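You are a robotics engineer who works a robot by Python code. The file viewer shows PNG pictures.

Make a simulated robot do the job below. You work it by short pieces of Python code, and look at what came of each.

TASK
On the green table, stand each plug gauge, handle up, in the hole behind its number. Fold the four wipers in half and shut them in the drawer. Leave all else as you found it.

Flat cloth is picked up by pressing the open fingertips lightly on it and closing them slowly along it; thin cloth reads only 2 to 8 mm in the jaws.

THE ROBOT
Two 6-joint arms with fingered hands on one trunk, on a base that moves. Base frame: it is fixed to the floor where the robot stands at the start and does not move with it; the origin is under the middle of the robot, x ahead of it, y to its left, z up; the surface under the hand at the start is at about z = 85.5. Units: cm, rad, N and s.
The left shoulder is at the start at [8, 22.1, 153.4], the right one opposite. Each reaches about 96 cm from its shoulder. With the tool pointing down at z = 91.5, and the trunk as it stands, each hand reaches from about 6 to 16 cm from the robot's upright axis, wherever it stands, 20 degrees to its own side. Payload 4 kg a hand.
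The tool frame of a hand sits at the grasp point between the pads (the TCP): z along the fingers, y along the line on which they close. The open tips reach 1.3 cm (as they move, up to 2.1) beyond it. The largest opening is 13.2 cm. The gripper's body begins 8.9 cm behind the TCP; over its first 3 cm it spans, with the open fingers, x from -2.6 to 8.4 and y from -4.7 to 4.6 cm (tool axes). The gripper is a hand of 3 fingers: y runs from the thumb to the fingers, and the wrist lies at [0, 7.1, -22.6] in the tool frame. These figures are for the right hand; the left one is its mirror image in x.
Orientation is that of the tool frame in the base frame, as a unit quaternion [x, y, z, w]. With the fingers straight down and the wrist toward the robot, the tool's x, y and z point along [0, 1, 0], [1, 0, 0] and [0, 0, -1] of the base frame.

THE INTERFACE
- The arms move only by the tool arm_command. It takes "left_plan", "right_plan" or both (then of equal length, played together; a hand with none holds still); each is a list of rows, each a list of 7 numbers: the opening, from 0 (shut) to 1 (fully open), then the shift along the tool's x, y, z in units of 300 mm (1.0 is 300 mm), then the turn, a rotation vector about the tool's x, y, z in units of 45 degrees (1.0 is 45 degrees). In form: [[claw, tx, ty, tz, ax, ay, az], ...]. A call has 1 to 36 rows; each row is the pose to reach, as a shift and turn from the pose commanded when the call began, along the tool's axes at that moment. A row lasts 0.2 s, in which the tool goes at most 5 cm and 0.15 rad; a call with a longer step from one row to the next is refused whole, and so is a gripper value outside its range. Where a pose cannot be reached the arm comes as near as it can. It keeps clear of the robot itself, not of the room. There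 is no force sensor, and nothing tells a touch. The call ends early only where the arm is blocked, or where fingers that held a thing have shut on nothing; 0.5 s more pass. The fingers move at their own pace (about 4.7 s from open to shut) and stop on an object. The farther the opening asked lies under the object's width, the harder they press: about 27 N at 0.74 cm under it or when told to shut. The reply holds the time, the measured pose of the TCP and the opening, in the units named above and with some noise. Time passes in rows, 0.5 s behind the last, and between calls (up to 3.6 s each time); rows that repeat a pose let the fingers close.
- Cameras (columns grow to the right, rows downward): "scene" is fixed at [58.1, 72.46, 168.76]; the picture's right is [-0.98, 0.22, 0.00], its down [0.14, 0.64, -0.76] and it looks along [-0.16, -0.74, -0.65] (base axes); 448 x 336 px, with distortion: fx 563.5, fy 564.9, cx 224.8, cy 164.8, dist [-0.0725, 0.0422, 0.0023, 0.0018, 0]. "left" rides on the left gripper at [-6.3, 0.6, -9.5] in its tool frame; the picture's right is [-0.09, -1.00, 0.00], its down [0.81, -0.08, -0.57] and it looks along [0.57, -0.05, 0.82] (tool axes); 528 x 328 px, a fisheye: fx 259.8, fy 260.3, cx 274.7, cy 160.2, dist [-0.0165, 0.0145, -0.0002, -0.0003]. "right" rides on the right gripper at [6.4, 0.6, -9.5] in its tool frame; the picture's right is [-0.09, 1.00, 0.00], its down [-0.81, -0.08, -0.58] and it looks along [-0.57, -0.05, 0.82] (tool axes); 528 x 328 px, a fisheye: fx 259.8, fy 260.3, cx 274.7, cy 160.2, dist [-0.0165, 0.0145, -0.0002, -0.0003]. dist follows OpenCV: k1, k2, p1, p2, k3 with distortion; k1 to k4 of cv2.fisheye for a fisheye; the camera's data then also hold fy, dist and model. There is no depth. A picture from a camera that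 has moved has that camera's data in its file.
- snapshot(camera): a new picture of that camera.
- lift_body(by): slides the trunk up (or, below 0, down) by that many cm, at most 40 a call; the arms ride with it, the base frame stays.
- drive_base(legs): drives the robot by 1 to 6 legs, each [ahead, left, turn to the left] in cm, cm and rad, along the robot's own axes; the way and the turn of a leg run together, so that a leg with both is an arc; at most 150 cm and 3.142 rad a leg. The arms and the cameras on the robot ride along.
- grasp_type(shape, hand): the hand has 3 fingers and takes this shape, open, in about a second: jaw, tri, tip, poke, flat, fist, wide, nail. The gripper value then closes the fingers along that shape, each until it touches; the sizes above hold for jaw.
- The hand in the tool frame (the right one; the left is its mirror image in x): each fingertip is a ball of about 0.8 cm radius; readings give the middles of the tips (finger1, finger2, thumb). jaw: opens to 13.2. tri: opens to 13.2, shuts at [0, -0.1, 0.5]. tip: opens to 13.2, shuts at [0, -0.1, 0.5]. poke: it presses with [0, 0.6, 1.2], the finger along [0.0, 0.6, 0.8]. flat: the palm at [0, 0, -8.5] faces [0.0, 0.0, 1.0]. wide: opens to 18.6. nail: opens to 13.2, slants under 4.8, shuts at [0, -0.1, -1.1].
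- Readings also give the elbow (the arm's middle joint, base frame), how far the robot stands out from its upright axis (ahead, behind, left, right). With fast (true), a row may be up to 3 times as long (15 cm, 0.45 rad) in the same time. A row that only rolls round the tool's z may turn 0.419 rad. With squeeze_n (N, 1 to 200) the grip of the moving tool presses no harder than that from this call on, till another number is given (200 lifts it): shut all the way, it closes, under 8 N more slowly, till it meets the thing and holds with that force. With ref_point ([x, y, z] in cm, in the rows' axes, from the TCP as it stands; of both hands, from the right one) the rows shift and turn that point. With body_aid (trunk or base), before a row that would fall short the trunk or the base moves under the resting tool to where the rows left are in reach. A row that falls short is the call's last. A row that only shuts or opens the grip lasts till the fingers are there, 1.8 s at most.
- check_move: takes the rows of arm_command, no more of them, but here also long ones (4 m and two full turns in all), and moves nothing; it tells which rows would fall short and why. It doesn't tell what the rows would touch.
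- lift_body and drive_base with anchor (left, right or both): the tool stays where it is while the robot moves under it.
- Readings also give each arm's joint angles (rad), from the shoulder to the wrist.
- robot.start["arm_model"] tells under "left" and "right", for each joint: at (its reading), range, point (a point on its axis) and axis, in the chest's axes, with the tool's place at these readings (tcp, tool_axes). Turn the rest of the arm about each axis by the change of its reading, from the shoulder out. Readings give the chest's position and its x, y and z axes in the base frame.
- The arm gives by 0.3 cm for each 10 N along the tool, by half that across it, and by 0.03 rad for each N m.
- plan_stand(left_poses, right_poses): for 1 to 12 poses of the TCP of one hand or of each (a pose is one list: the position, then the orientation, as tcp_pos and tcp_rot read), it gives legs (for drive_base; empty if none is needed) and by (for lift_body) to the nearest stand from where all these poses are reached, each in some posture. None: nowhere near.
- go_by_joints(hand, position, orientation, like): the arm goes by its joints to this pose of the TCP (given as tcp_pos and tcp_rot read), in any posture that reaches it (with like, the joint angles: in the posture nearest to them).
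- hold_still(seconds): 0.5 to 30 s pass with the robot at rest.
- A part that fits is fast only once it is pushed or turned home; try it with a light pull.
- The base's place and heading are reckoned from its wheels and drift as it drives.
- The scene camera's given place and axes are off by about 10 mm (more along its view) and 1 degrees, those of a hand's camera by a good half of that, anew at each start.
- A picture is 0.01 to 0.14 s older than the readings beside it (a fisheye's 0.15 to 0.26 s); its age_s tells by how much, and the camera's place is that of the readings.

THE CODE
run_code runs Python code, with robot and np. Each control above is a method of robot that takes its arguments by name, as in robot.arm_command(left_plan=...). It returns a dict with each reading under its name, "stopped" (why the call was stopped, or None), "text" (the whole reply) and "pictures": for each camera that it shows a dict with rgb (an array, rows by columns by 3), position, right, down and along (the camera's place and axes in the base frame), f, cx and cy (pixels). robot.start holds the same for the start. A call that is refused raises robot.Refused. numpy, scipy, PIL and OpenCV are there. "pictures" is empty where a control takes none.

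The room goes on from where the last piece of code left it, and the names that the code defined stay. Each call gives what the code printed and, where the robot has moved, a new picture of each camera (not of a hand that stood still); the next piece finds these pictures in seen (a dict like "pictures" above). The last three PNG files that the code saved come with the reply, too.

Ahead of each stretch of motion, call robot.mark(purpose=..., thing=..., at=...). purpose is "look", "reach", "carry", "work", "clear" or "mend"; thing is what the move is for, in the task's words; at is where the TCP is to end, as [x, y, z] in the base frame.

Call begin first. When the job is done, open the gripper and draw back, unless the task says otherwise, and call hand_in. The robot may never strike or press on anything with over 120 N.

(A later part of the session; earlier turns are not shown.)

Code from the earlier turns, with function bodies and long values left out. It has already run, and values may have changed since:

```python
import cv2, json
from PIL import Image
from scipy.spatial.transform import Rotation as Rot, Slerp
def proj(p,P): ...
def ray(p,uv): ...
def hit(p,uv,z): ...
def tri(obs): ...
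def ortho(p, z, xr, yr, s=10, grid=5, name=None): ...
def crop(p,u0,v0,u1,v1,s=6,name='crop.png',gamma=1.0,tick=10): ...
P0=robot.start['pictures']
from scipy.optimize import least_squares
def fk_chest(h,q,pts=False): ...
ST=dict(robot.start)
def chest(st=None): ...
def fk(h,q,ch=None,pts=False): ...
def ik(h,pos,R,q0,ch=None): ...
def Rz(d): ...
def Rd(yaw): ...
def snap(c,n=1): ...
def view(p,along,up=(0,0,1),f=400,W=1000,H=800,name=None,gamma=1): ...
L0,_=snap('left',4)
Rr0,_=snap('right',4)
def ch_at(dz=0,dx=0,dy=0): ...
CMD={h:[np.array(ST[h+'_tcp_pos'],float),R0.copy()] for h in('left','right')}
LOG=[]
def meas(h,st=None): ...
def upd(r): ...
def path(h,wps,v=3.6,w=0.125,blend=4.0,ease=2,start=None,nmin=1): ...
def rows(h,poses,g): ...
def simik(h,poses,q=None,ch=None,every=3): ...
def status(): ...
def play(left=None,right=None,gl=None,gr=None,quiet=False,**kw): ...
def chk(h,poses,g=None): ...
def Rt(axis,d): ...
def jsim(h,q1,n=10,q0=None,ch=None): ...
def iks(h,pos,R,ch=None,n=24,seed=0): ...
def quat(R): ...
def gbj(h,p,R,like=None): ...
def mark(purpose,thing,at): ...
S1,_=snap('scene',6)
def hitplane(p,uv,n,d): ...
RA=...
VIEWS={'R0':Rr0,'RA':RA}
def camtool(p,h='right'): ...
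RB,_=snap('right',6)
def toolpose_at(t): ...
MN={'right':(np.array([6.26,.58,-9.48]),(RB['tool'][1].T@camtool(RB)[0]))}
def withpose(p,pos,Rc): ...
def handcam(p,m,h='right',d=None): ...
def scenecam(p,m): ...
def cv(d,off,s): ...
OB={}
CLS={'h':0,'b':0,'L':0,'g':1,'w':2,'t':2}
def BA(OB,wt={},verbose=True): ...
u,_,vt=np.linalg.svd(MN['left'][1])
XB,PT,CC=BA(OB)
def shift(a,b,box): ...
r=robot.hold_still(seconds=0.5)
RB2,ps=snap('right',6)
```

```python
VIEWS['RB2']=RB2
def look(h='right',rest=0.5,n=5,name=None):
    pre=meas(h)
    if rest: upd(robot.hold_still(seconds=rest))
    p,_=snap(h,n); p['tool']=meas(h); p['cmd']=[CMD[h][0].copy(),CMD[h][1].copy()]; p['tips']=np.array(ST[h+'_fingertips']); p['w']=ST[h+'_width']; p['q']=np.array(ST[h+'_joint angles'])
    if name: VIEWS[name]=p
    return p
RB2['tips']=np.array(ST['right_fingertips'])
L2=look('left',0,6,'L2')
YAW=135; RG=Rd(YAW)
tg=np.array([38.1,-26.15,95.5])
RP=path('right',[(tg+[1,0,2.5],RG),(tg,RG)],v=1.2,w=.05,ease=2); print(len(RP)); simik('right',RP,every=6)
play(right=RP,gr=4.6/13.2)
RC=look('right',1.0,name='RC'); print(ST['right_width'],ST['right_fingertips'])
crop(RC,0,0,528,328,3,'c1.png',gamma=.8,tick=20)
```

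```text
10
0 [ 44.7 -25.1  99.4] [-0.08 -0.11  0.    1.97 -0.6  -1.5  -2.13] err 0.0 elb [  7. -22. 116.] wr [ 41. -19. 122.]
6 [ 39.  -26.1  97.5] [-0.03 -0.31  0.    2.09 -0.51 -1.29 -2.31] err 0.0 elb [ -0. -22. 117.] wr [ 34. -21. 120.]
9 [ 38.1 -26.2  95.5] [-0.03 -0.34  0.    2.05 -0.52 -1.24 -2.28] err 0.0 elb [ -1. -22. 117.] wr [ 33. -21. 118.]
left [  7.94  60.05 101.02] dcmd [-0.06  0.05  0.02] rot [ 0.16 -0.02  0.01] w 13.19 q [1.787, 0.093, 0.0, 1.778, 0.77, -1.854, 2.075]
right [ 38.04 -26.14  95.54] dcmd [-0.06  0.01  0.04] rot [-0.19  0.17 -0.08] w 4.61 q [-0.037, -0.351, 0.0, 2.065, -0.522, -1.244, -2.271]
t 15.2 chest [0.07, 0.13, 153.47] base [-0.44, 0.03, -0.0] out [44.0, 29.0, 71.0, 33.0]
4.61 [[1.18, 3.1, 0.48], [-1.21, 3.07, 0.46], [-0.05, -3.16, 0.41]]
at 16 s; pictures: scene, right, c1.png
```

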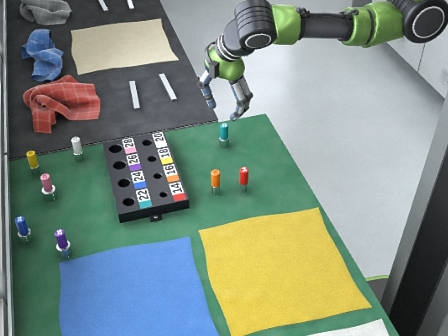

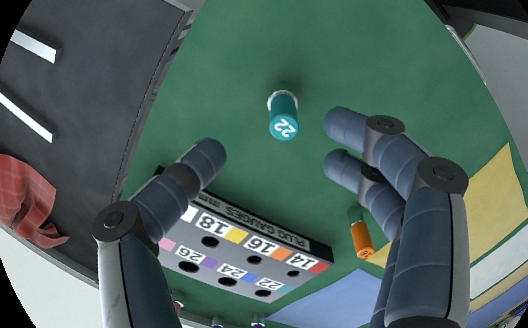

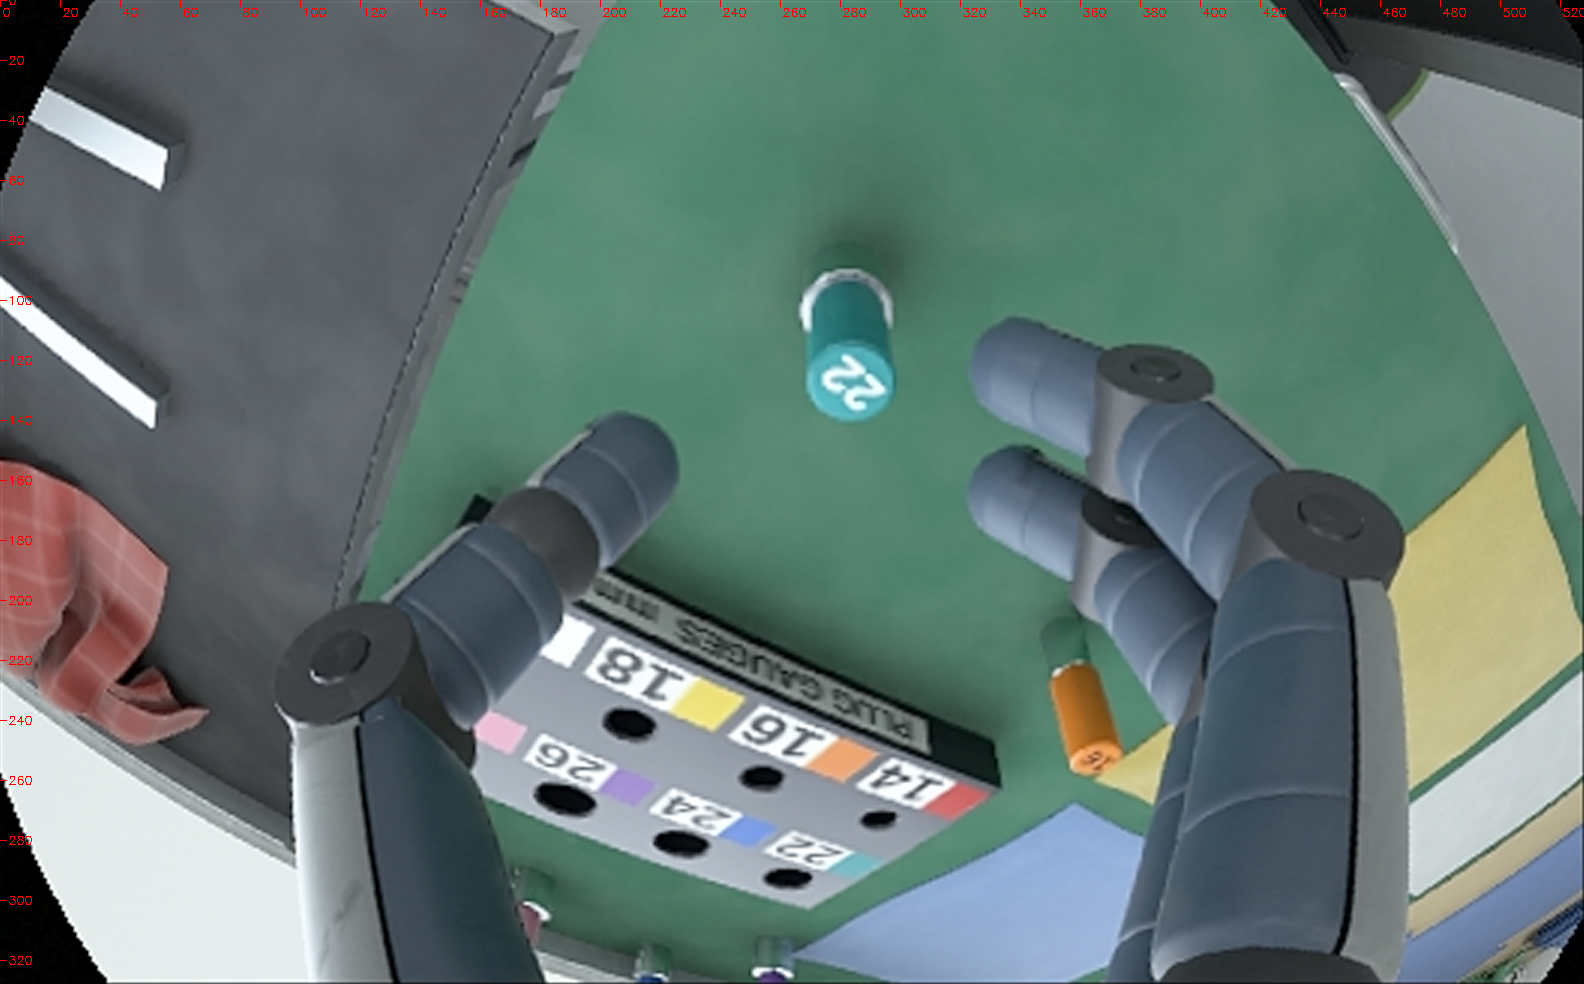

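```python
from scipy.ndimage import map_coordinates, gaussian_filter
def samp(im,uv):
    return np.stack([map_coordinates(im[...,c].astype(float),[uv[...,1],uv[...,0]],order=3,mode='nearest') for c in range(im.shape[2])],-1)
def orthog(p,z,c,half,s=20):
    xs=c[0]+(np.arange(int(2*half[0]*s)+1)/s-half[0]); ys=c[1]+(np.arange(int(2*half[1]*s)+1)/s-half[1])
    X,Y=np.meshgrid(xs,ys,indexing='ij'); uv=proj(p,np.stack([X,Y,np.full_like(X,z)],-1)).astype(np.float32)
    return cv2.remap(p['rgb'].astype(np.float32),uv[...,0],uv[...,1],cv2.INTER_CUBIC),uv
def match(ref,zr,P,p,z,Pp=None,half=.9,srch=.7,s=20,blur=0):
    Pp=P if Pp is None else Pp
    A,_=orthog(ref,zr,P,(half,half),s); B,uv=orthog(p,z,Pp,(half+srch,half+srch),s)
    if uv.min()<2 or uv[...,0].max()>p['rgb'].shape[1]-3 or uv[...,1].max()>p['rgb'].shape[0]-3: return None,0
    if blur: A=cv2.GaussianBlur(A,(0,0),blur)
    m=cv2.matchTemplate(B,A,cv2.TM_CCOEFF_NORMED); i,j=np.unravel_index(m.argmax(),m.shape)
    if not(0<i<m.shape[0]-1 and 0<j<m.shape[1]-1): return None,0
    di=.5*(m[i-1,j]-m[i+1,j])/(m[i-1,j]-2*m[i,j]+m[i+1,j]); dj=.5*(m[i,j-1]-m[i,j+1])/(m[i,j-1]-2*m[i,j]+m[i,j+1])
    Q=np.array([Pp[0]+(i+di)/s-srch,Pp[1]+(j+dj)/s-srch,z]); return Q,m[i,j]
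ZB=XB[18]; REF=CC['RA']
# label feature points: three per label
ex=(PT['h22']+PT['h24']+PT['h26']+PT['h28']-PT['h14']-PT['h16']-PT['h18']-PT['h20']); ex/=np.linalg.norm(ex); ey=np.array([-ex[1],ex[0],0])
LF={}
for n in (14,16,18,20,22,24,26,28):
    c=PT[f'h{n}']-ex*(2.95)
    for k,o in enumerate((-1.75,-0.2,1.0)):
        if n==22 and k==2: continue
        if n==20 and k==2: continue
        LF[f'L{n}_{k}']=c+ey*o
im=ortho(REF,ZB,(47,68),(-33,-4),s=30,grid=0)
for P in LF.values(): cv2.circle(im,(int((-4-P[1])*30),int((68-P[0])*30)),4,(255,0,0),-1)
Image.fromarray(im).save('o1.png')
def labobs(p,z=None,srch=.7,thr=.9,blur=0,off=np.zeros(3),half=.9):
    o={}
    for k,P in LF.items():
        Q,sc=match(REF,ZB,P,p,ZB if z is None else z,Pp=P+off,srch=srch,blur=blur,half=half)
        if Q is not None and sc>thr: o[k]=proj(p,Q)
    return o
OB['RA'].update({k:proj(REF,P) for k,P in LF.items()})
m0=XB[:6]*[0,0,0,1,1,1]
for v in('RB2','RC'):
    OB[v]=labobs(handcam(VIEWS[v],XB[:6]),srch=1.3,thr=.8,blur=1.5); print(v,len(OB[v]))
OB['S'].update(labobs(CC['S'],thr=.8,blur=2)); print(len(OB['S']))
crop(RB2,160,80,420,328,5,'c1.png',gamma=.8); crop(RC,180,70,400,310,5,'c2.png',gamma=.8)
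```

```text
RB2 22
RC 17
44
at 16 s; pictures: o1.png, c1.png, c2.png
```

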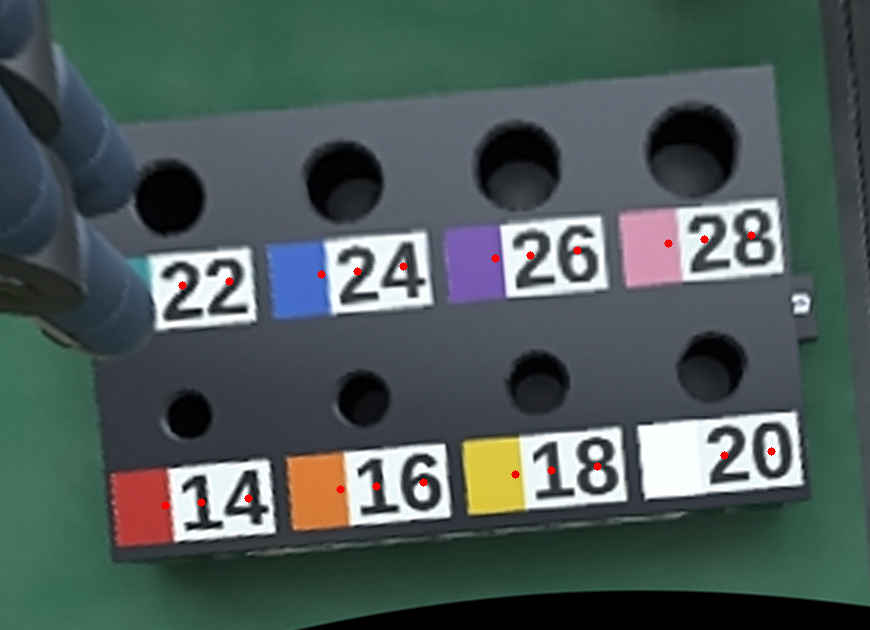

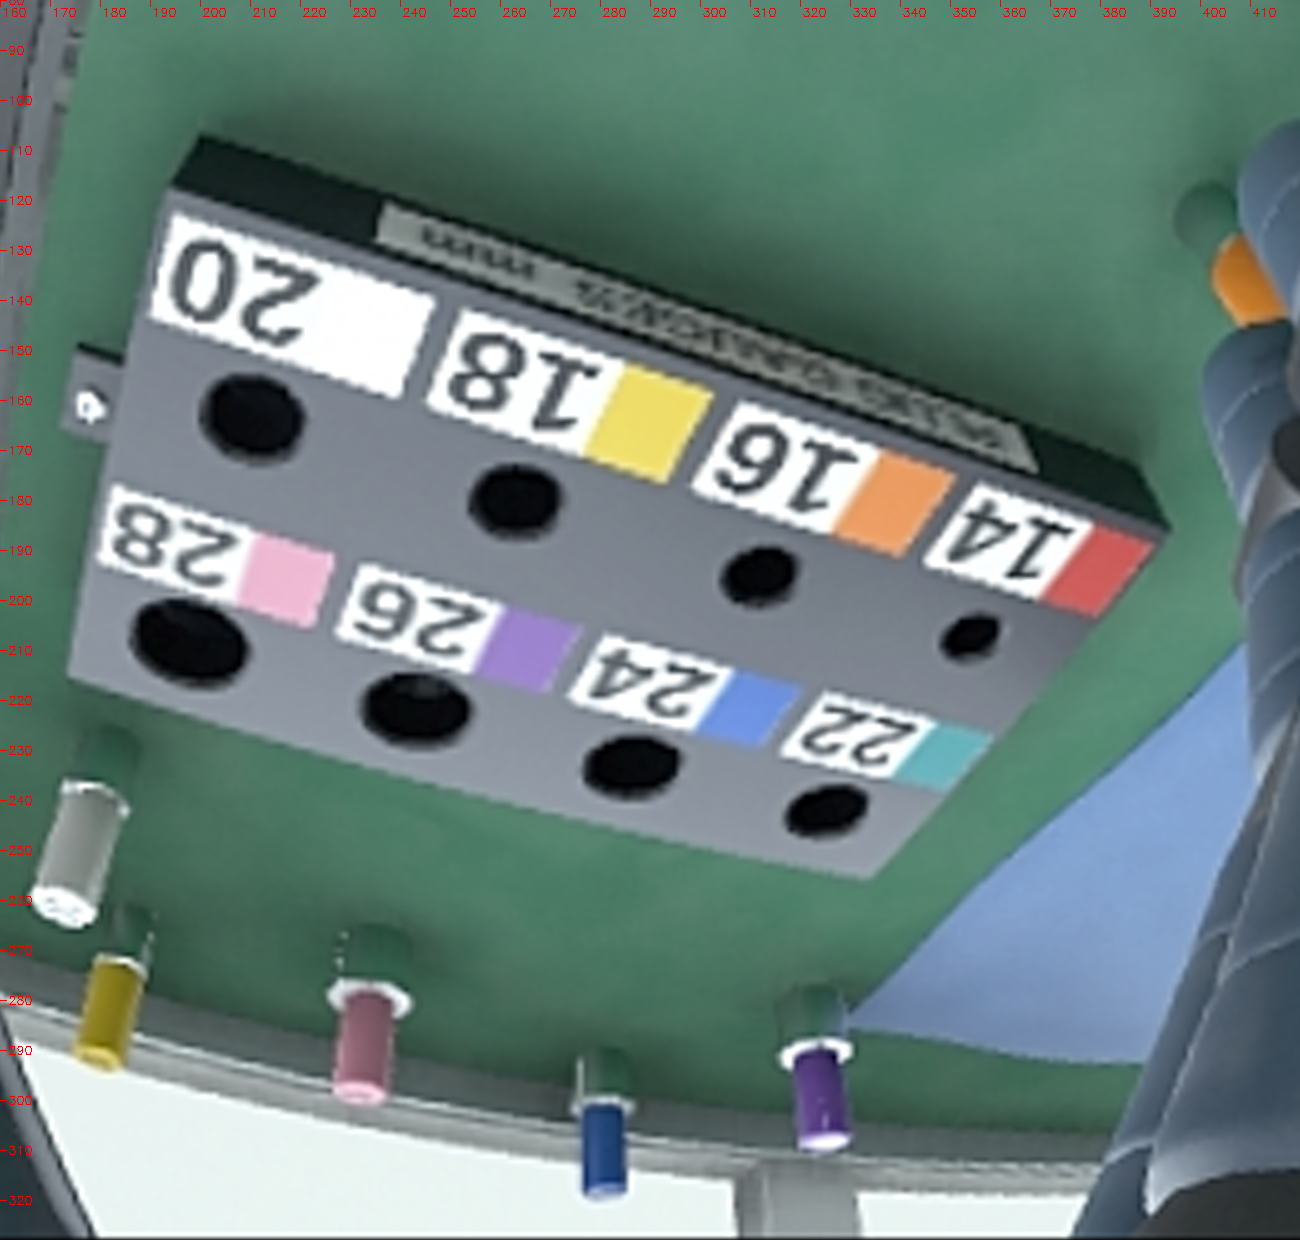

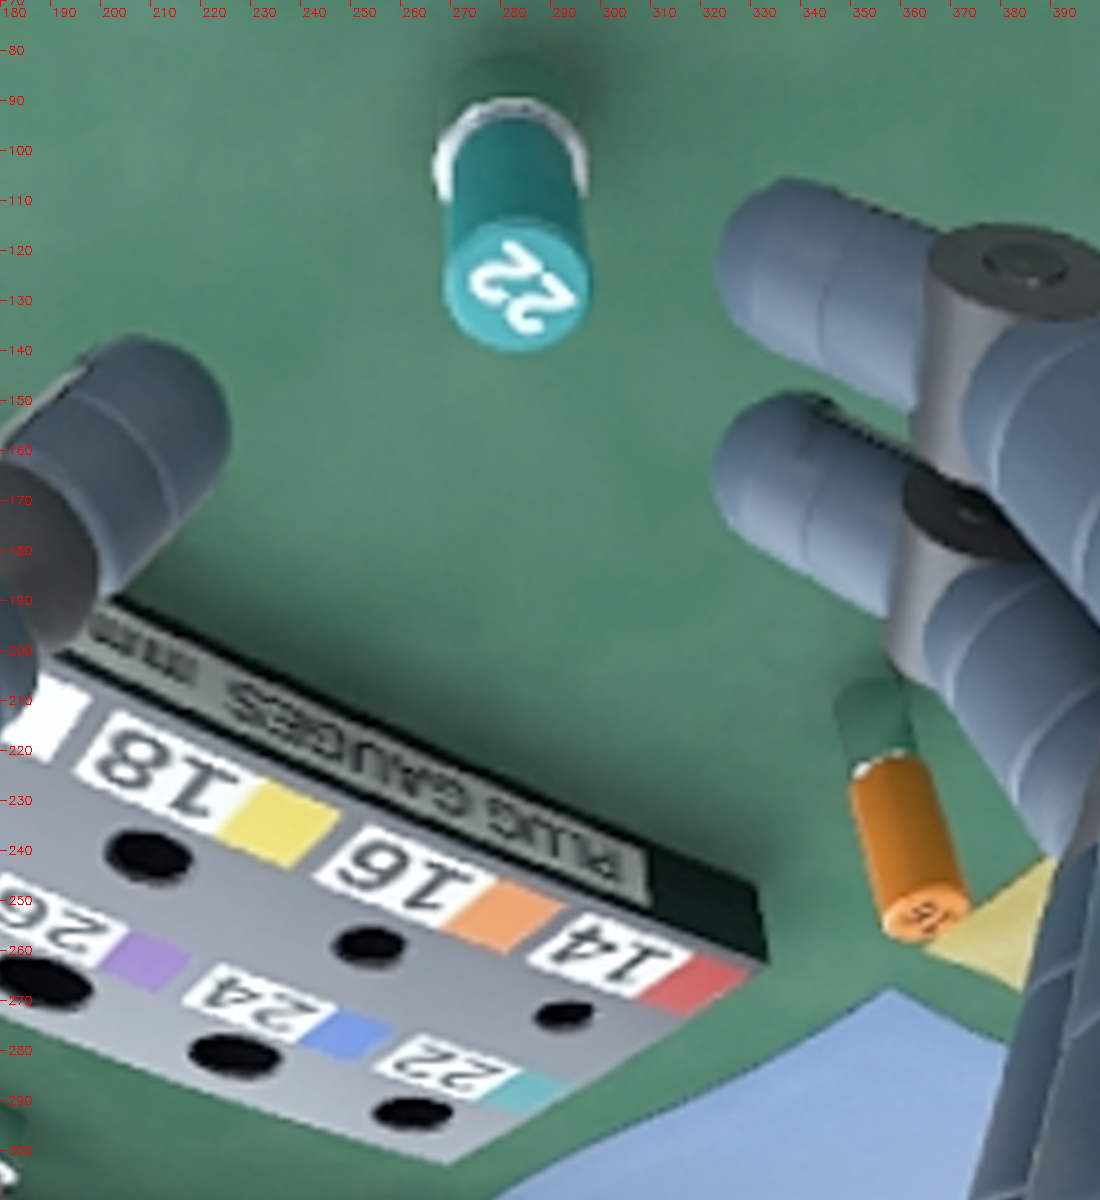

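```python
OB['RB2'].update(cv(dict(h20=(252,419),h18=(516,502),h16=(758,576),h14=(970,637),h28=(190,643),h26=(417,709),h24=(632,767),h22=(827,811),bNR=(166,186),bNL=(1171,528),bFL=(873,879),bFR=(67,677),tBNR=(199,134),g20=(63,906),g18=(100,1058),g28=(360,1092),g24=(604,1191),g26=(825,1142),wBfr=(846,1021)),(160,80),5))
OB['RC'].update(cv(dict(g22=(519,286),g16=(926,913),bNL=(769,963),bFL=(449,1166),wBnr=(891,987),h18=(149,857),h16=(369,946),h14=(565,1015),h24=(235,1056),h22=(413,1113),tBNL=(754,882)),(180,70),5))
OB['RC']['wYnr']=np.array([1524,425])/3
OB['S'].update(cv(dict(tBNL=(945,487)),(0,110),5)); OB['S']['wYnr']=np.array([956.5,622.5])/3-.5
OB['RB'].update(labobs(CC['RB'],thr=.8,blur=1.5))
TIPE={'right':[],'left':[]}
def addtip(h,p,c,pts,off,s):
    for u in pts: TIPE[h].append((p,np.array(c,float),np.array(u)/s+off))
addtip('right',RC,(0,-3.16,.41),[(135,335),(190,352),(222,390),(232,430),(220,468)],(180,70),5)
addtip('right',RC,(1.2,3.09,.47),[(790,179),(750,193),(724,225),(716,265),(727,305)],(180,70),5)
addtip('right',RC,(-1.2,3.09,.47),[(795,391),(750,406),(722,440),(713,475),(727,517)],(180,70),5)
addtip('right',RA,(1.2,7.4,.5),[(1250,470),(1210,490),(1190,535)],(170,10),5)
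addtip('right',RA,(0,-7.5,.38),[(400,435),(435,452),(450,490)],(0,0),3)
LOOSE={'RA':3,'RB':15,'Lm':10}
def tipres(h,m,rad):
    if not TIPE[h]: return np.zeros(0)
    p=dict(TIPE[h][0][0]); p['tool']=(np.zeros(3),np.eye(3)); c=handcam(p,m,h)
    r=ray(c,np.array([t[2] for t in TIPE[h]])); d=np.array([t[1] for t in TIPE[h]])-c['position']
    return np.linalg.norm(np.cross(d,r),axis=1)-rad
def BA(OB,verbose=True,x_init=None):
    names=sorted({k for o in OB.values() for k in o}); vs=list(OB); hv=[v for v in vs if v[0]!='S']
    Z0=np.array([87.6,91.3,85.3]); X0=[]
    for n in names:
        v=[v for v in vs if n in OB[v]][0]; X0.append(hit(VIEWS[v],OB[v][n],Z0[CLS[n[0]]])[:2])
    x0=np.r_[np.zeros(18),Z0,.8,np.zeros(6*len(hv)),np.ravel(X0)]; o=22+6*len(hv)
    idx={v:[names.index(n) for n in OB[v]] for v in vs}; uv={v:np.array(list(OB[v].values())) for v in vs}
    sg={v:np.array([.2 if n[0]=='L' else .45 for n in OB[v]])[:,None] for v in vs}
    cl=np.array([CLS[n[0]] for n in names]); ps=np.array([np.array([.05,.05,.05,.0012,.0012,.0012])*LOOSE.get(v,1) for v in hv])
    def cams(x):
        return {v:(scenecam(VIEWS[v],x[12:18]) if v[0]=='S' else handcam(VIEWS[v],x[:6] if v[0]=='R' else x[6:12],'right' if v[0]=='R' else 'left',x[22+6*hv.index(v):28+6*hv.index(v)])) for v in vs}
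    def f(x,split=False):
        P=np.c_[x[o:].reshape(-1,2),x[18:21][cl]]; C=cams(x)
        rs={v:(proj(C[v],P[idx[v]])-uv[v]) for v in vs}
        if split: return rs,P,C
        pr=[x[:3]/.4,x[3:6]/.01,x[6:9]/.4,x[9:12]/.01,x[12:15]/1.2,x[15:18]/.018,(x[22:o].reshape(-1,6)/ps).ravel(),tipres('right',x[:6],x[21])/.04,tipres('left',x[6:12],x[21])/.04,[(x[21]-.8)/.05]]
        return np.concatenate([(rs[v]/sg[v]).ravel() for v in vs]+pr)
    r=least_squares(f,x0,loss='soft_l1',f_scale=2,x_scale='jac',max_nfev=30); rs,P,C=f(r.x,True)
    sd=np.sqrt(np.diag(np.linalg.inv(r.jac.T@r.jac)))
    if verbose:
        for a,n in((0,'right'),(6,'left'),(12,'scene')): print(n,r.x[a:a+3],np.degrees(r.x[a+3:a+6]),'sd',sd[a:a+3],np.degrees(sd[a+3:a+6]))
        print('z block,gauge top,table,tip r',r.x[18:22],sd[18:22]); print('tips',tipres('right',r.x[:6],r.x[21]),tipres('left',r.x[6:12],r.x[21]))
        for v in vs:
            e=np.linalg.norm(rs[v],axis=1); print(v,len(e),'rms',np.sqrt((e**2).mean()).round(2),'worst',list(OB[v])[e.argmax()],e.max().round(1), '' if v[0]=='S' else (r.x[22+6*hv.index(v):28+6*hv.index(v)]*[1,1,1,57.3,57.3,57.3]))
    return r.x,dict(zip(names,P)),C
XB,PT,CC=BA(OB)
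print({k:v.round(2).tolist() for k,v in PT.items() if k[0]!='L'})
```

```text
right [ 0.31 -0.05 -0.29] [ 0.06 -0.01 -0.61] sd [0.04 0.03 0.06] [0.1  0.1  0.18]
left [-0. -0.  0.] [ 0.  0. -0.] sd [0.4 0.4 0.4] [0.57 0.57 0.57]
scene [ 0.03 -0.02 -0.16] [ 0.84 -0.    0.95] sd [0.46 0.62 0.46] [0.12 0.15 0.2 ]
z block,gauge top,table,tip r [88.4  91.74 85.92  0.81] [0.14 0.13 0.16 0.02]
tips [ 0.05 -0.02 -0.03  0.    0.01 -0.05 -0.01  0.01  0.01  0.01  0.05  0.02 -0.   -0.   -0.04 -0.04 -0.01 -0.    0.04 -0.03  0.05] []
RB 41 rms 0.2 worst wBfr 0.6 [ 0.49  0.17  0.02 -0.03 -0.05 -1.33]
RA 39 rms 0.21 worst bNL 0.5 [-0.    0.02 -0.06 -0.05 -0.02 -0.03]
S 46 rms 0.42 worst wBfr 1.1 
RB2 41 rms 0.2 worst bNL 0.5 [ 0.01  0.   -0.01 -0.01 -0.02  0.  ]
RC 29 rms 0.21 worst bNL 0.5 [-0.01 -0.    0.01  0.01  0.04 -0.  ]
{'bFL': [63.23, -5.85, 88.4], 'bFR': [65.48, -28.73, 88.4], 'bNL': [49.09, -7.37, 88.4], 'bNR': [51.34, -30.12, 88.4], 'g14': [37.16, -10.15, 91.74], 'g16': [42.95, -10.68, 91.74], 'g18': [80.33, -24.14, 91.74], 'g20': [70.87, -26.95, 91.74], 'g22': [38.17, -25.39, 91.74], 'g24': [81.34, -5.01, 91.74], 'g26': [73.95, -0.24, 91.74], 'g28': [77.04, -16.12, 91.74], 'h14': [53.92, -9.77, 88.4], 'h16': [54.48, -15.49, 88.4], 'h18': [55.01, -21.18, 88.4], 'h20': [55.55, -26.85, 88.4], 'h22': [61.0, -9.09, 88.4], 'h24': [61.53, -14.8, 88.4], 'h26': [62.06, -20.47, 88.4], 'h28': [62.59, -26.15, 88.4], 'tBNL': [49.06, -7.46, 85.92], 'tBNR': [51.36, -30.14, 85.92], 'tNR': [25.81, -35.02, 85.92], 'wBfr': [74.87, 2.16, 85.92], 'wBnr': [50.18, 0.24, 85.92], 'wYfr': [48.37, -0.77, 85.92], 'wYnr': [23.25, -2.09, 85.92]}
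at 16 s; pictures: none, as the robot has not moved
```

```python
MR=XB[:6].copy(); ZB,ZG,ZT=XB[18:21]; REF=CC['RA']; LF={k:PT[k] for k in LF}
def rcam(p): return handcam(p,MR,'right')
def basis(a):
    a=a/np.linalg.norm(a); u=np.cross(a,[0,1,0.] if abs(a[1])<.9 else [1,0,0.]); u/=np.linalg.norm(u); return u,np.cross(a,u)
def circ(c,a,r,cam,ang):
    # angle 0 faces the camera
    d=cam['position']-c; u=d-a*(d@a); u/=np.linalg.norm(u); v=np.cross(a,u); t=np.radians(ang)[:,None]
    return c+r*(np.cos(t)*u+np.sin(t)*v), -np.sin(t)*u+np.cos(t)*v, np.cos(t)*u+np.sin(t)*v
def side(c,a,r,cam,hs,sg):
    d=cam['position']-c; u=d-a*(d@a); D=np.linalg.norm(u); u/=D; v=np.cross(a,u); ca=r/D; n=ca*u+sg*np.sqrt(1-ca*ca)*v
    P=c+r*n+np.array(hs)[:,None]*a; return P,np.tile(a,(len(P),1)),np.tile(n,(len(P),1))
def uvn(cam,P,T,N):
    uv=proj(cam,P); t=proj(cam,P+T*.01)-uv; t/=np.linalg.norm(t,axis=1,keepdims=True); n=np.c_[-t[:,1],t[:,0]]
    o=proj(cam,P+N*.01)-uv; n*=np.sign((n*o).sum(1))[:,None]; return uv,n
def edges(im,uv,n,w=2.5,sig=.5):
    s=np.arange(-w-1,w+1.01,.125); t=np.c_[-n[:,1],n[:,0]]
    pr=sum(samp(im,uv[:,None]+n[:,None]*s[None,:,None]+t[:,None]*o) for o in(-.6,0,.6))/3
    from scipy.ndimage import gaussian_filter1d
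    g=np.linalg.norm(gaussian_filter1d(pr,sig*8,axis=1,order=1),axis=2)*8; g[:,:8]=0; g[:,-8:]=0
    i=g.argmax(1); ok=(i>8)&(i<len(s)-9); return uv+n*s[i][:,None],g.max(1)*ok
def efit(cam,model,x0,sx,ws=(3,2,1.5),gmin=5,draw=None):
    x=np.array(x0,float)
    for w in ws:
        uv,n=uvn(cam,*model(x)); e,g=edges(cam['rgb'],uv,n,w); wt=(g>gmin)*np.minimum(1,g/15)
        f=lambda y: np.r_[((proj(cam,model(y)[0])-e)*n).sum(1)*wt/.25,(y-x0)/sx]
        r=least_squares(f,x,loss='cauchy',f_scale=1.5); x=r.x
    res=((proj(cam,model(x)[0])-e)*n).sum(1); inl=(wt>0)&(np.abs(res)<.6)
    if draw is not None: draw.append((proj(cam,model(x)[0]),e,inl))
    return x,(int(inl.sum()),len(res),round(float(np.sqrt((res[inl]**2).mean())),2))
def show(cam,draw,name='c1.png',pad=18,s=9,gamma=.75):
    a=np.concatenate([d[0] for d in draw]); u0,v0=np.floor(a.min(0)-pad); u1,v1=np.ceil(a.max(0)+pad)
    o=crop(cam,u0,v0,u1,v1,s,None,gamma)
    for m,e,inl in draw:
        for P,E,i in zip(m,e,inl): cv2.circle(o,tuple(((P-[u0,v0])*s).round().astype(int).tolist()),2,(255,0,0) if i else (255,255,0),-1)
    if name: Image.fromarray(o).save(name)
    return o
def cat(*L): return tuple(np.concatenate([l[k] for l in L]) for k in range(3))
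UP=np.array([0,0,1.]); cam=rcam(RC)
def m_free(x):
    c=np.array([x[0],x[1],ZG])
    return cat(circ(c,UP,x[2],cam,np.arange(100,261,10)),side(c,UP,x[2],cam,-np.arange(.3,2.3,.25),1),side(c,UP,x[2],cam,-np.arange(.3,2.3,.25),-1),
      circ(c-UP*x[3],UP,x[4],cam,np.arange(-90,91,10)),circ(c-UP*x[5],UP,x[4],cam,np.arange(-50,51,10)),circ(c-UP*x[6],UP,x[2],cam,np.arange(-60,61,15)))
d=[]; print(efit(cam,m_free,[38.17,-25.39,.85,3.5,1.1,5.8,3.5],np.array([1,1,.2,.5,.1,.5,.5]),draw=d,gmin=2)); show(cam,d,s=11)
cam=REF; d=[]
for n in (14,16,18,20,22,24,26,28):
    def mh(x): return circ(np.array([x[0],x[1],ZB]),UP,x[2],cam,np.arange(0,360,10))
    x,q=efit(cam,mh,[*PT[f'h{n}'][:2],n/20+.1],np.array([1,1,.3]),draw=d); print(n,x,q)
    if n>=18 and n!=22:
        def mf(y): return circ(np.array([x[0],x[1],ZB-y[0]]),UP,n/20+.04,cam,np.arange(150,211,10))
        print('  depth',efit(cam,mf,[2.],np.array([1.]),ws=(4,2),draw=d))
show(cam,d,'c2.png',s=7,pad=6)
```

```text
(array([ 38.17, -25.42,   0.88,   3.6 ,   1.08,   5.75,   3.32]), (66, 72, 0.22))
14 [53.91 -9.8   0.74] (30, 36, 0.21)
16 [ 54.51 -15.49   0.89] (27, 36, 0.25)
18 [ 55.05 -21.17   1.04] (27, 36, 0.24)
  depth (array([1.97]), (7, 7, 0.13))
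20 [ 55.6  -26.85   1.16] (25, 36, 0.2)
  depth (array([1.85]), (7, 7, 0.08))
22 [61.02 -9.1   1.17] (27, 36, 0.27)
24 [ 61.59 -14.76   1.33] (30, 36, 0.25)
  depth (array([1.82]), (7, 7, 0.09))
26 [ 62.12 -20.46   1.46] (30, 36, 0.18)
  depth (array([1.82]), (7, 7, 0.13))
28 [ 62.55 -26.13   1.45] (26, 36, 0.24)
  depth (array([1.62]), (7, 7, 0.16))
at 16 s; pictures: c1.png, c2.png
```

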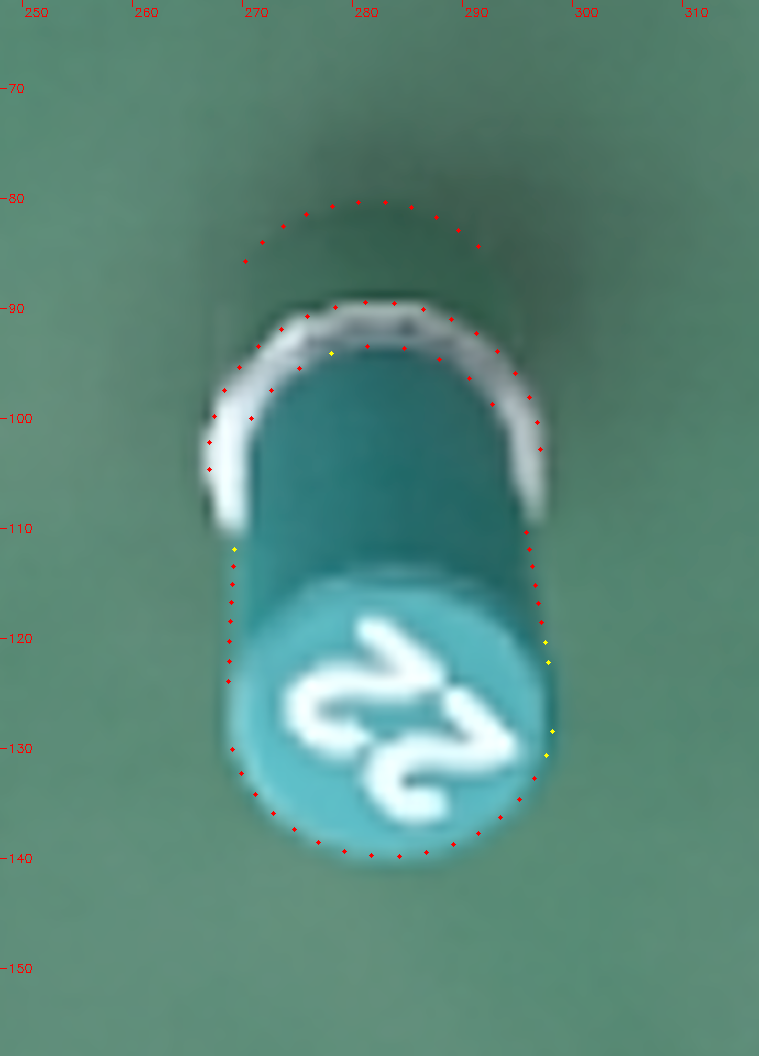

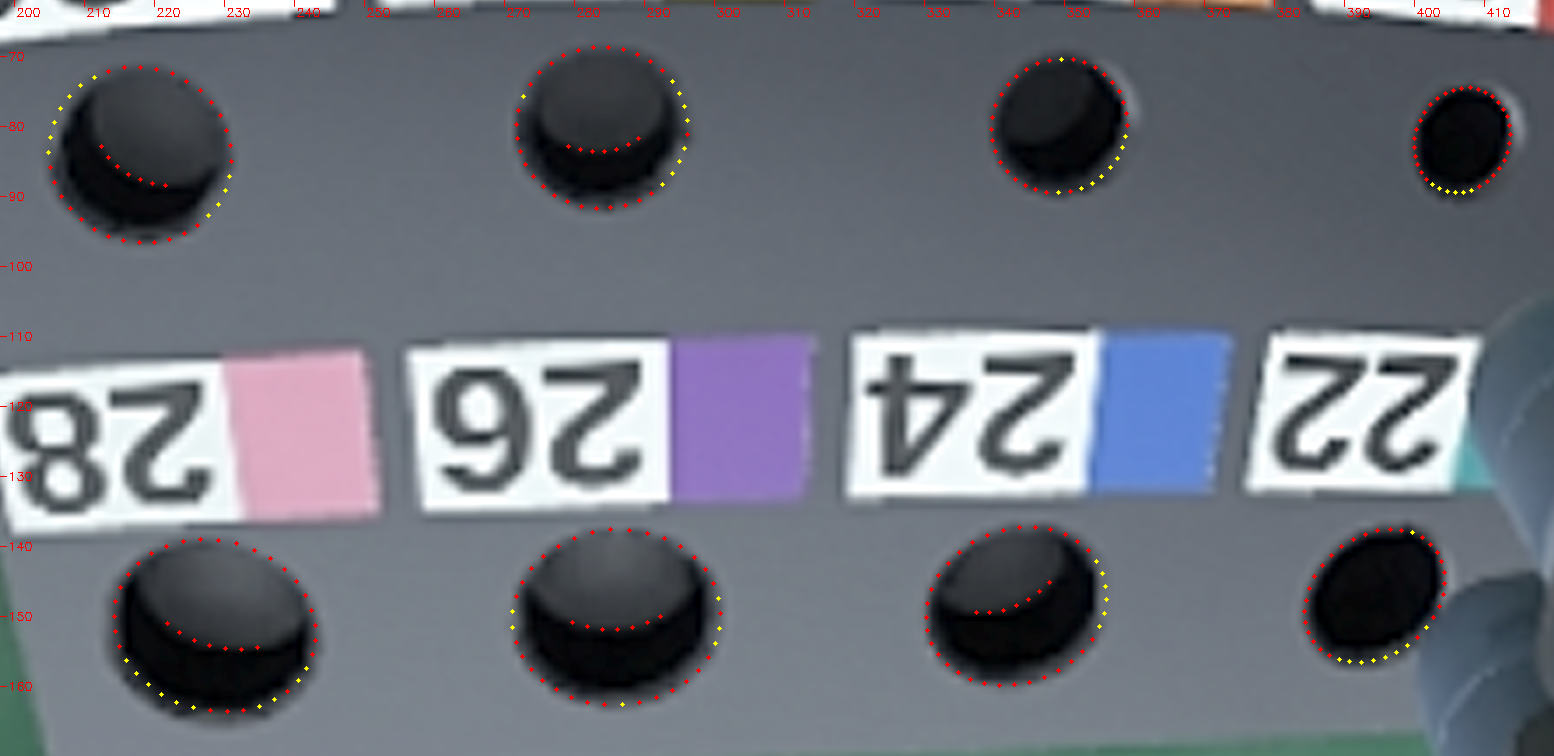

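```python
st=np.array([.54,-5.69,0]); ro=np.array([7.07,.70,0]); h18=np.array([55.055,-21.165,ZB])
HOLE={14+2*i+8*j:h18+(i-2)*st+j*ro for i in range(4) for j in range(2)}
RH=.89; YC=.21; ZGR=ZG-1.0
def gmodel(n,cam,top,axis,sides=(.3,2.2),bottom=False,ringang=80):
    rp=n/20
    L=[circ(top-axis*.03,axis,RH-.02,cam,np.arange(110,251,10)),side(top,axis,RH,cam,-np.arange(sides[0],sides[1],.2),1),side(top,axis,RH,cam,-np.arange(sides[0],sides[1],.2),-1)]
    if n>=20: L.append(circ(top-axis*3.6,axis,rp-.02,cam,np.arange(-ringang,ringang+1,10)))
    else: L.append(circ(top-axis*3.42,axis,RH-.01,cam,np.arange(-70,71,10)))
    if bottom: L.append(circ(top-axis*5.72,axis,rp-.02,cam,np.arange(-50,51,10)))
    return cat(*L)
def fit_standing(p,n,xy,name='c1.png',ws=(4,2.5,1.5),**kw):
    cam=rcam(p); d=[]
    x,q=efit(cam,lambda x:gmodel(n,cam,np.array([x[0],x[1],ZG]),UP,**kw),xy[:2],np.array([2,2.]),ws=ws,draw=d,gmin=3)
    if name: show(cam,d,name,s=7)
    return np.array([x[0],x[1],ZG]),q
g,q=fit_standing(RC,22,PT['g22'],None); print(g,q)
def off(p): return p['tool'][0]-p['cmd'][0]
tgt=np.r_[g[:2],ZGR]-YC*RG[:,1]-off(RC)
RP=path('right',[(np.r_[tgt[:2],93.6],RG),(tgt,RG)],v=1.3,blend=1.5,ease=1.5)
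play(right=RP,gr=3.0/13.2)
RD=look('right',.5,name='RD')
g2,q=fit_standing(RD,22,g,'c1.png'); tp,tR=RD['tool']; print(g2,q,'in tool',tR.T@(g2-tp),RD['tips'])
crop(RD,190,60,380,230,6,'c2.png',gamma=.8)
```

```text
[ 38.19 -25.41  91.74] (49, 52, 0.26)
left [  7.94  60.05 101.02] dcmd [-0.06  0.05  0.02] rot [ 0.16 -0.02  0.01] w 13.19 q [1.787, 0.093, 0.0, 1.778, 0.77, -1.854, 2.075]
right [ 38.37 -25.59  90.74] dcmd [ 0.   -0.04  0.03] rot [-0.13  0.32 -0.08] w 2.95 q [-0.058, -0.335, 0.0, 1.915, -0.559, -1.14, -2.176]
t 17.8 chest [0.07, 0.12, 153.47] base [-0.44, 0.03, -0.0] out [44.0, 29.0, 71.0, 32.0]
[ 38.16 -25.4   91.74] (34, 52, 0.22) in tool [ 0.03  0.29 -1.01] [[ 1.27  2.36  0.44]
 [-1.2   2.29  0.47]
 [ 0.   -2.37  0.33]]
at 18 s; pictures: scene, right, c1.png, c2.png
```

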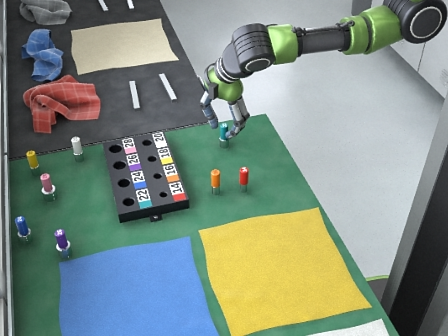

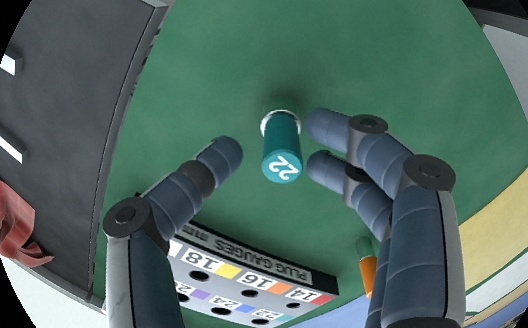

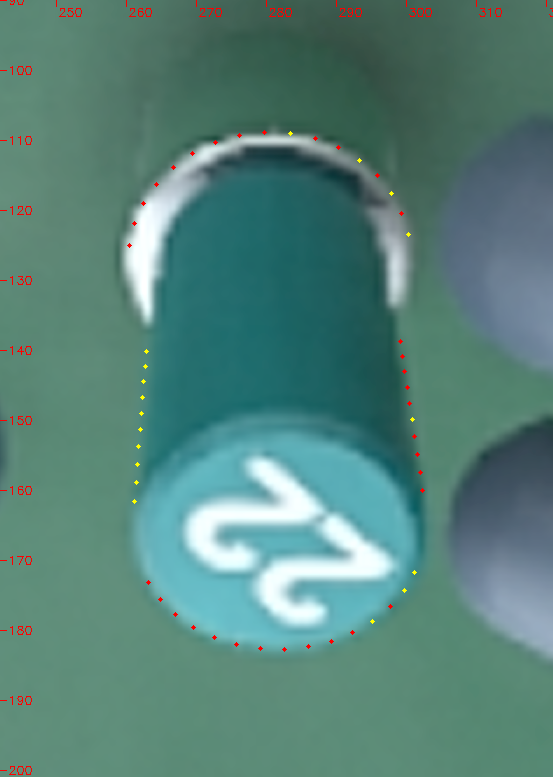

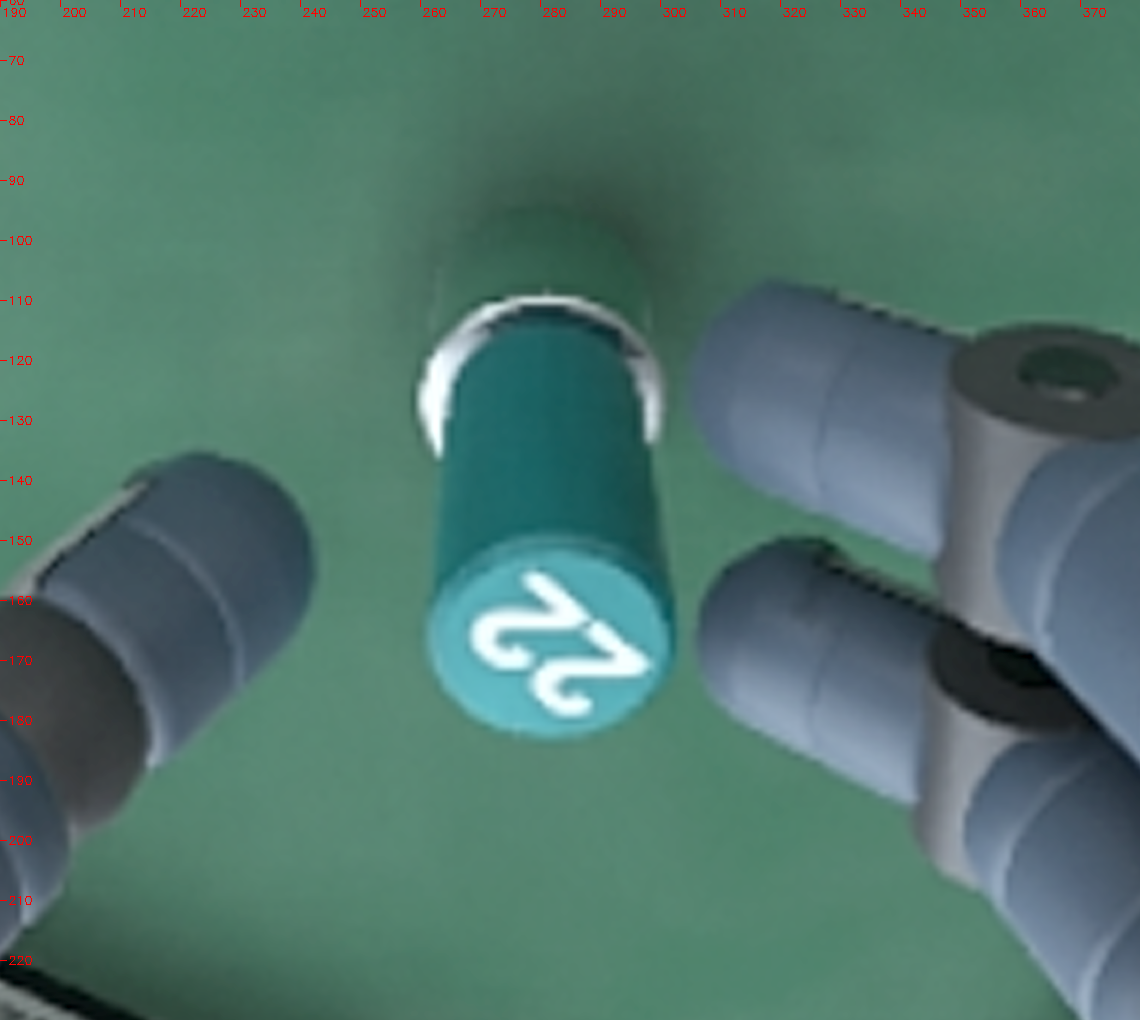

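```python
cam=rcam(RD)
def m_free(x):
    c=np.array([x[0],x[1],ZG])
    return cat(circ(c,UP,x[7],cam,np.arange(120,241,10)),circ(c,UP,x[8],cam,np.arange(-60,61,10)),side(c,UP,x[2],cam,-np.arange(.3,2.3,.2),1),side(c,UP,x[2],cam,-np.arange(.3,2.3,.2),-1),
      circ(c-UP*x[3],UP,x[4],cam,np.arange(-100,101,10)),circ(c-UP*x[5],UP,x[4],cam,np.arange(-50,51,10)),circ(c-UP*x[6],UP,x[2],cam,np.arange(-60,61,15)))
d=[]; x,q=efit(cam,m_free,[38.17,-25.4,.85,3.6,1.1,5.8,3.4,.85,.78],np.array([1,1,.2,.5,.1,.5,.5,.1,.1]),draw=d,gmin=1.5); print(x.round(3).tolist(),q,tR.T@(np.r_[x[:2],ZG]-tp)); show(cam,d,s=8)
r=play(right=[tuple(CMD['right'])]*2,gr=0,squeeze_n=10)
RE=look('right',.5,name='RE'); print(RE['tips'],RE['w'])
crop(RE,190,60,380,230,6,'c2.png',gamma=.8)
```

```text
[38.171, -25.381, 0.865, 3.648, 1.08, 5.915, 3.492, 0.826, 0.783] (73, 87, 0.24) [ 0.01  0.3  -1.01]
left [  7.95  60.04 101.03] dcmd [-0.05  0.04  0.03] rot [ 0.16 -0.02  0.01] w 13.19 q [1.787, 0.093, 0.0, 1.778, 0.77, -1.854, 2.075]
right [ 38.39 -25.6   90.7 ] dcmd [ 0.02 -0.05 -0.01] rot [-0.09  0.21 -0.08] w 0.88 q [-0.058, -0.335, 0.0, 1.915, -0.559, -1.138, -2.175]
t 19.9 chest [0.09, 0.12, 153.47] base [-0.44, 0.03, -0.0] out [43.0, 29.0, 71.0, 32.0]
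[[ 1.23  1.14  0.49]
 [-1.21  1.32  0.5 ]
 [-0.01 -1.21  0.33]] 0.88
at 20 s; pictures: scene, right, c1.png, c2.png
```

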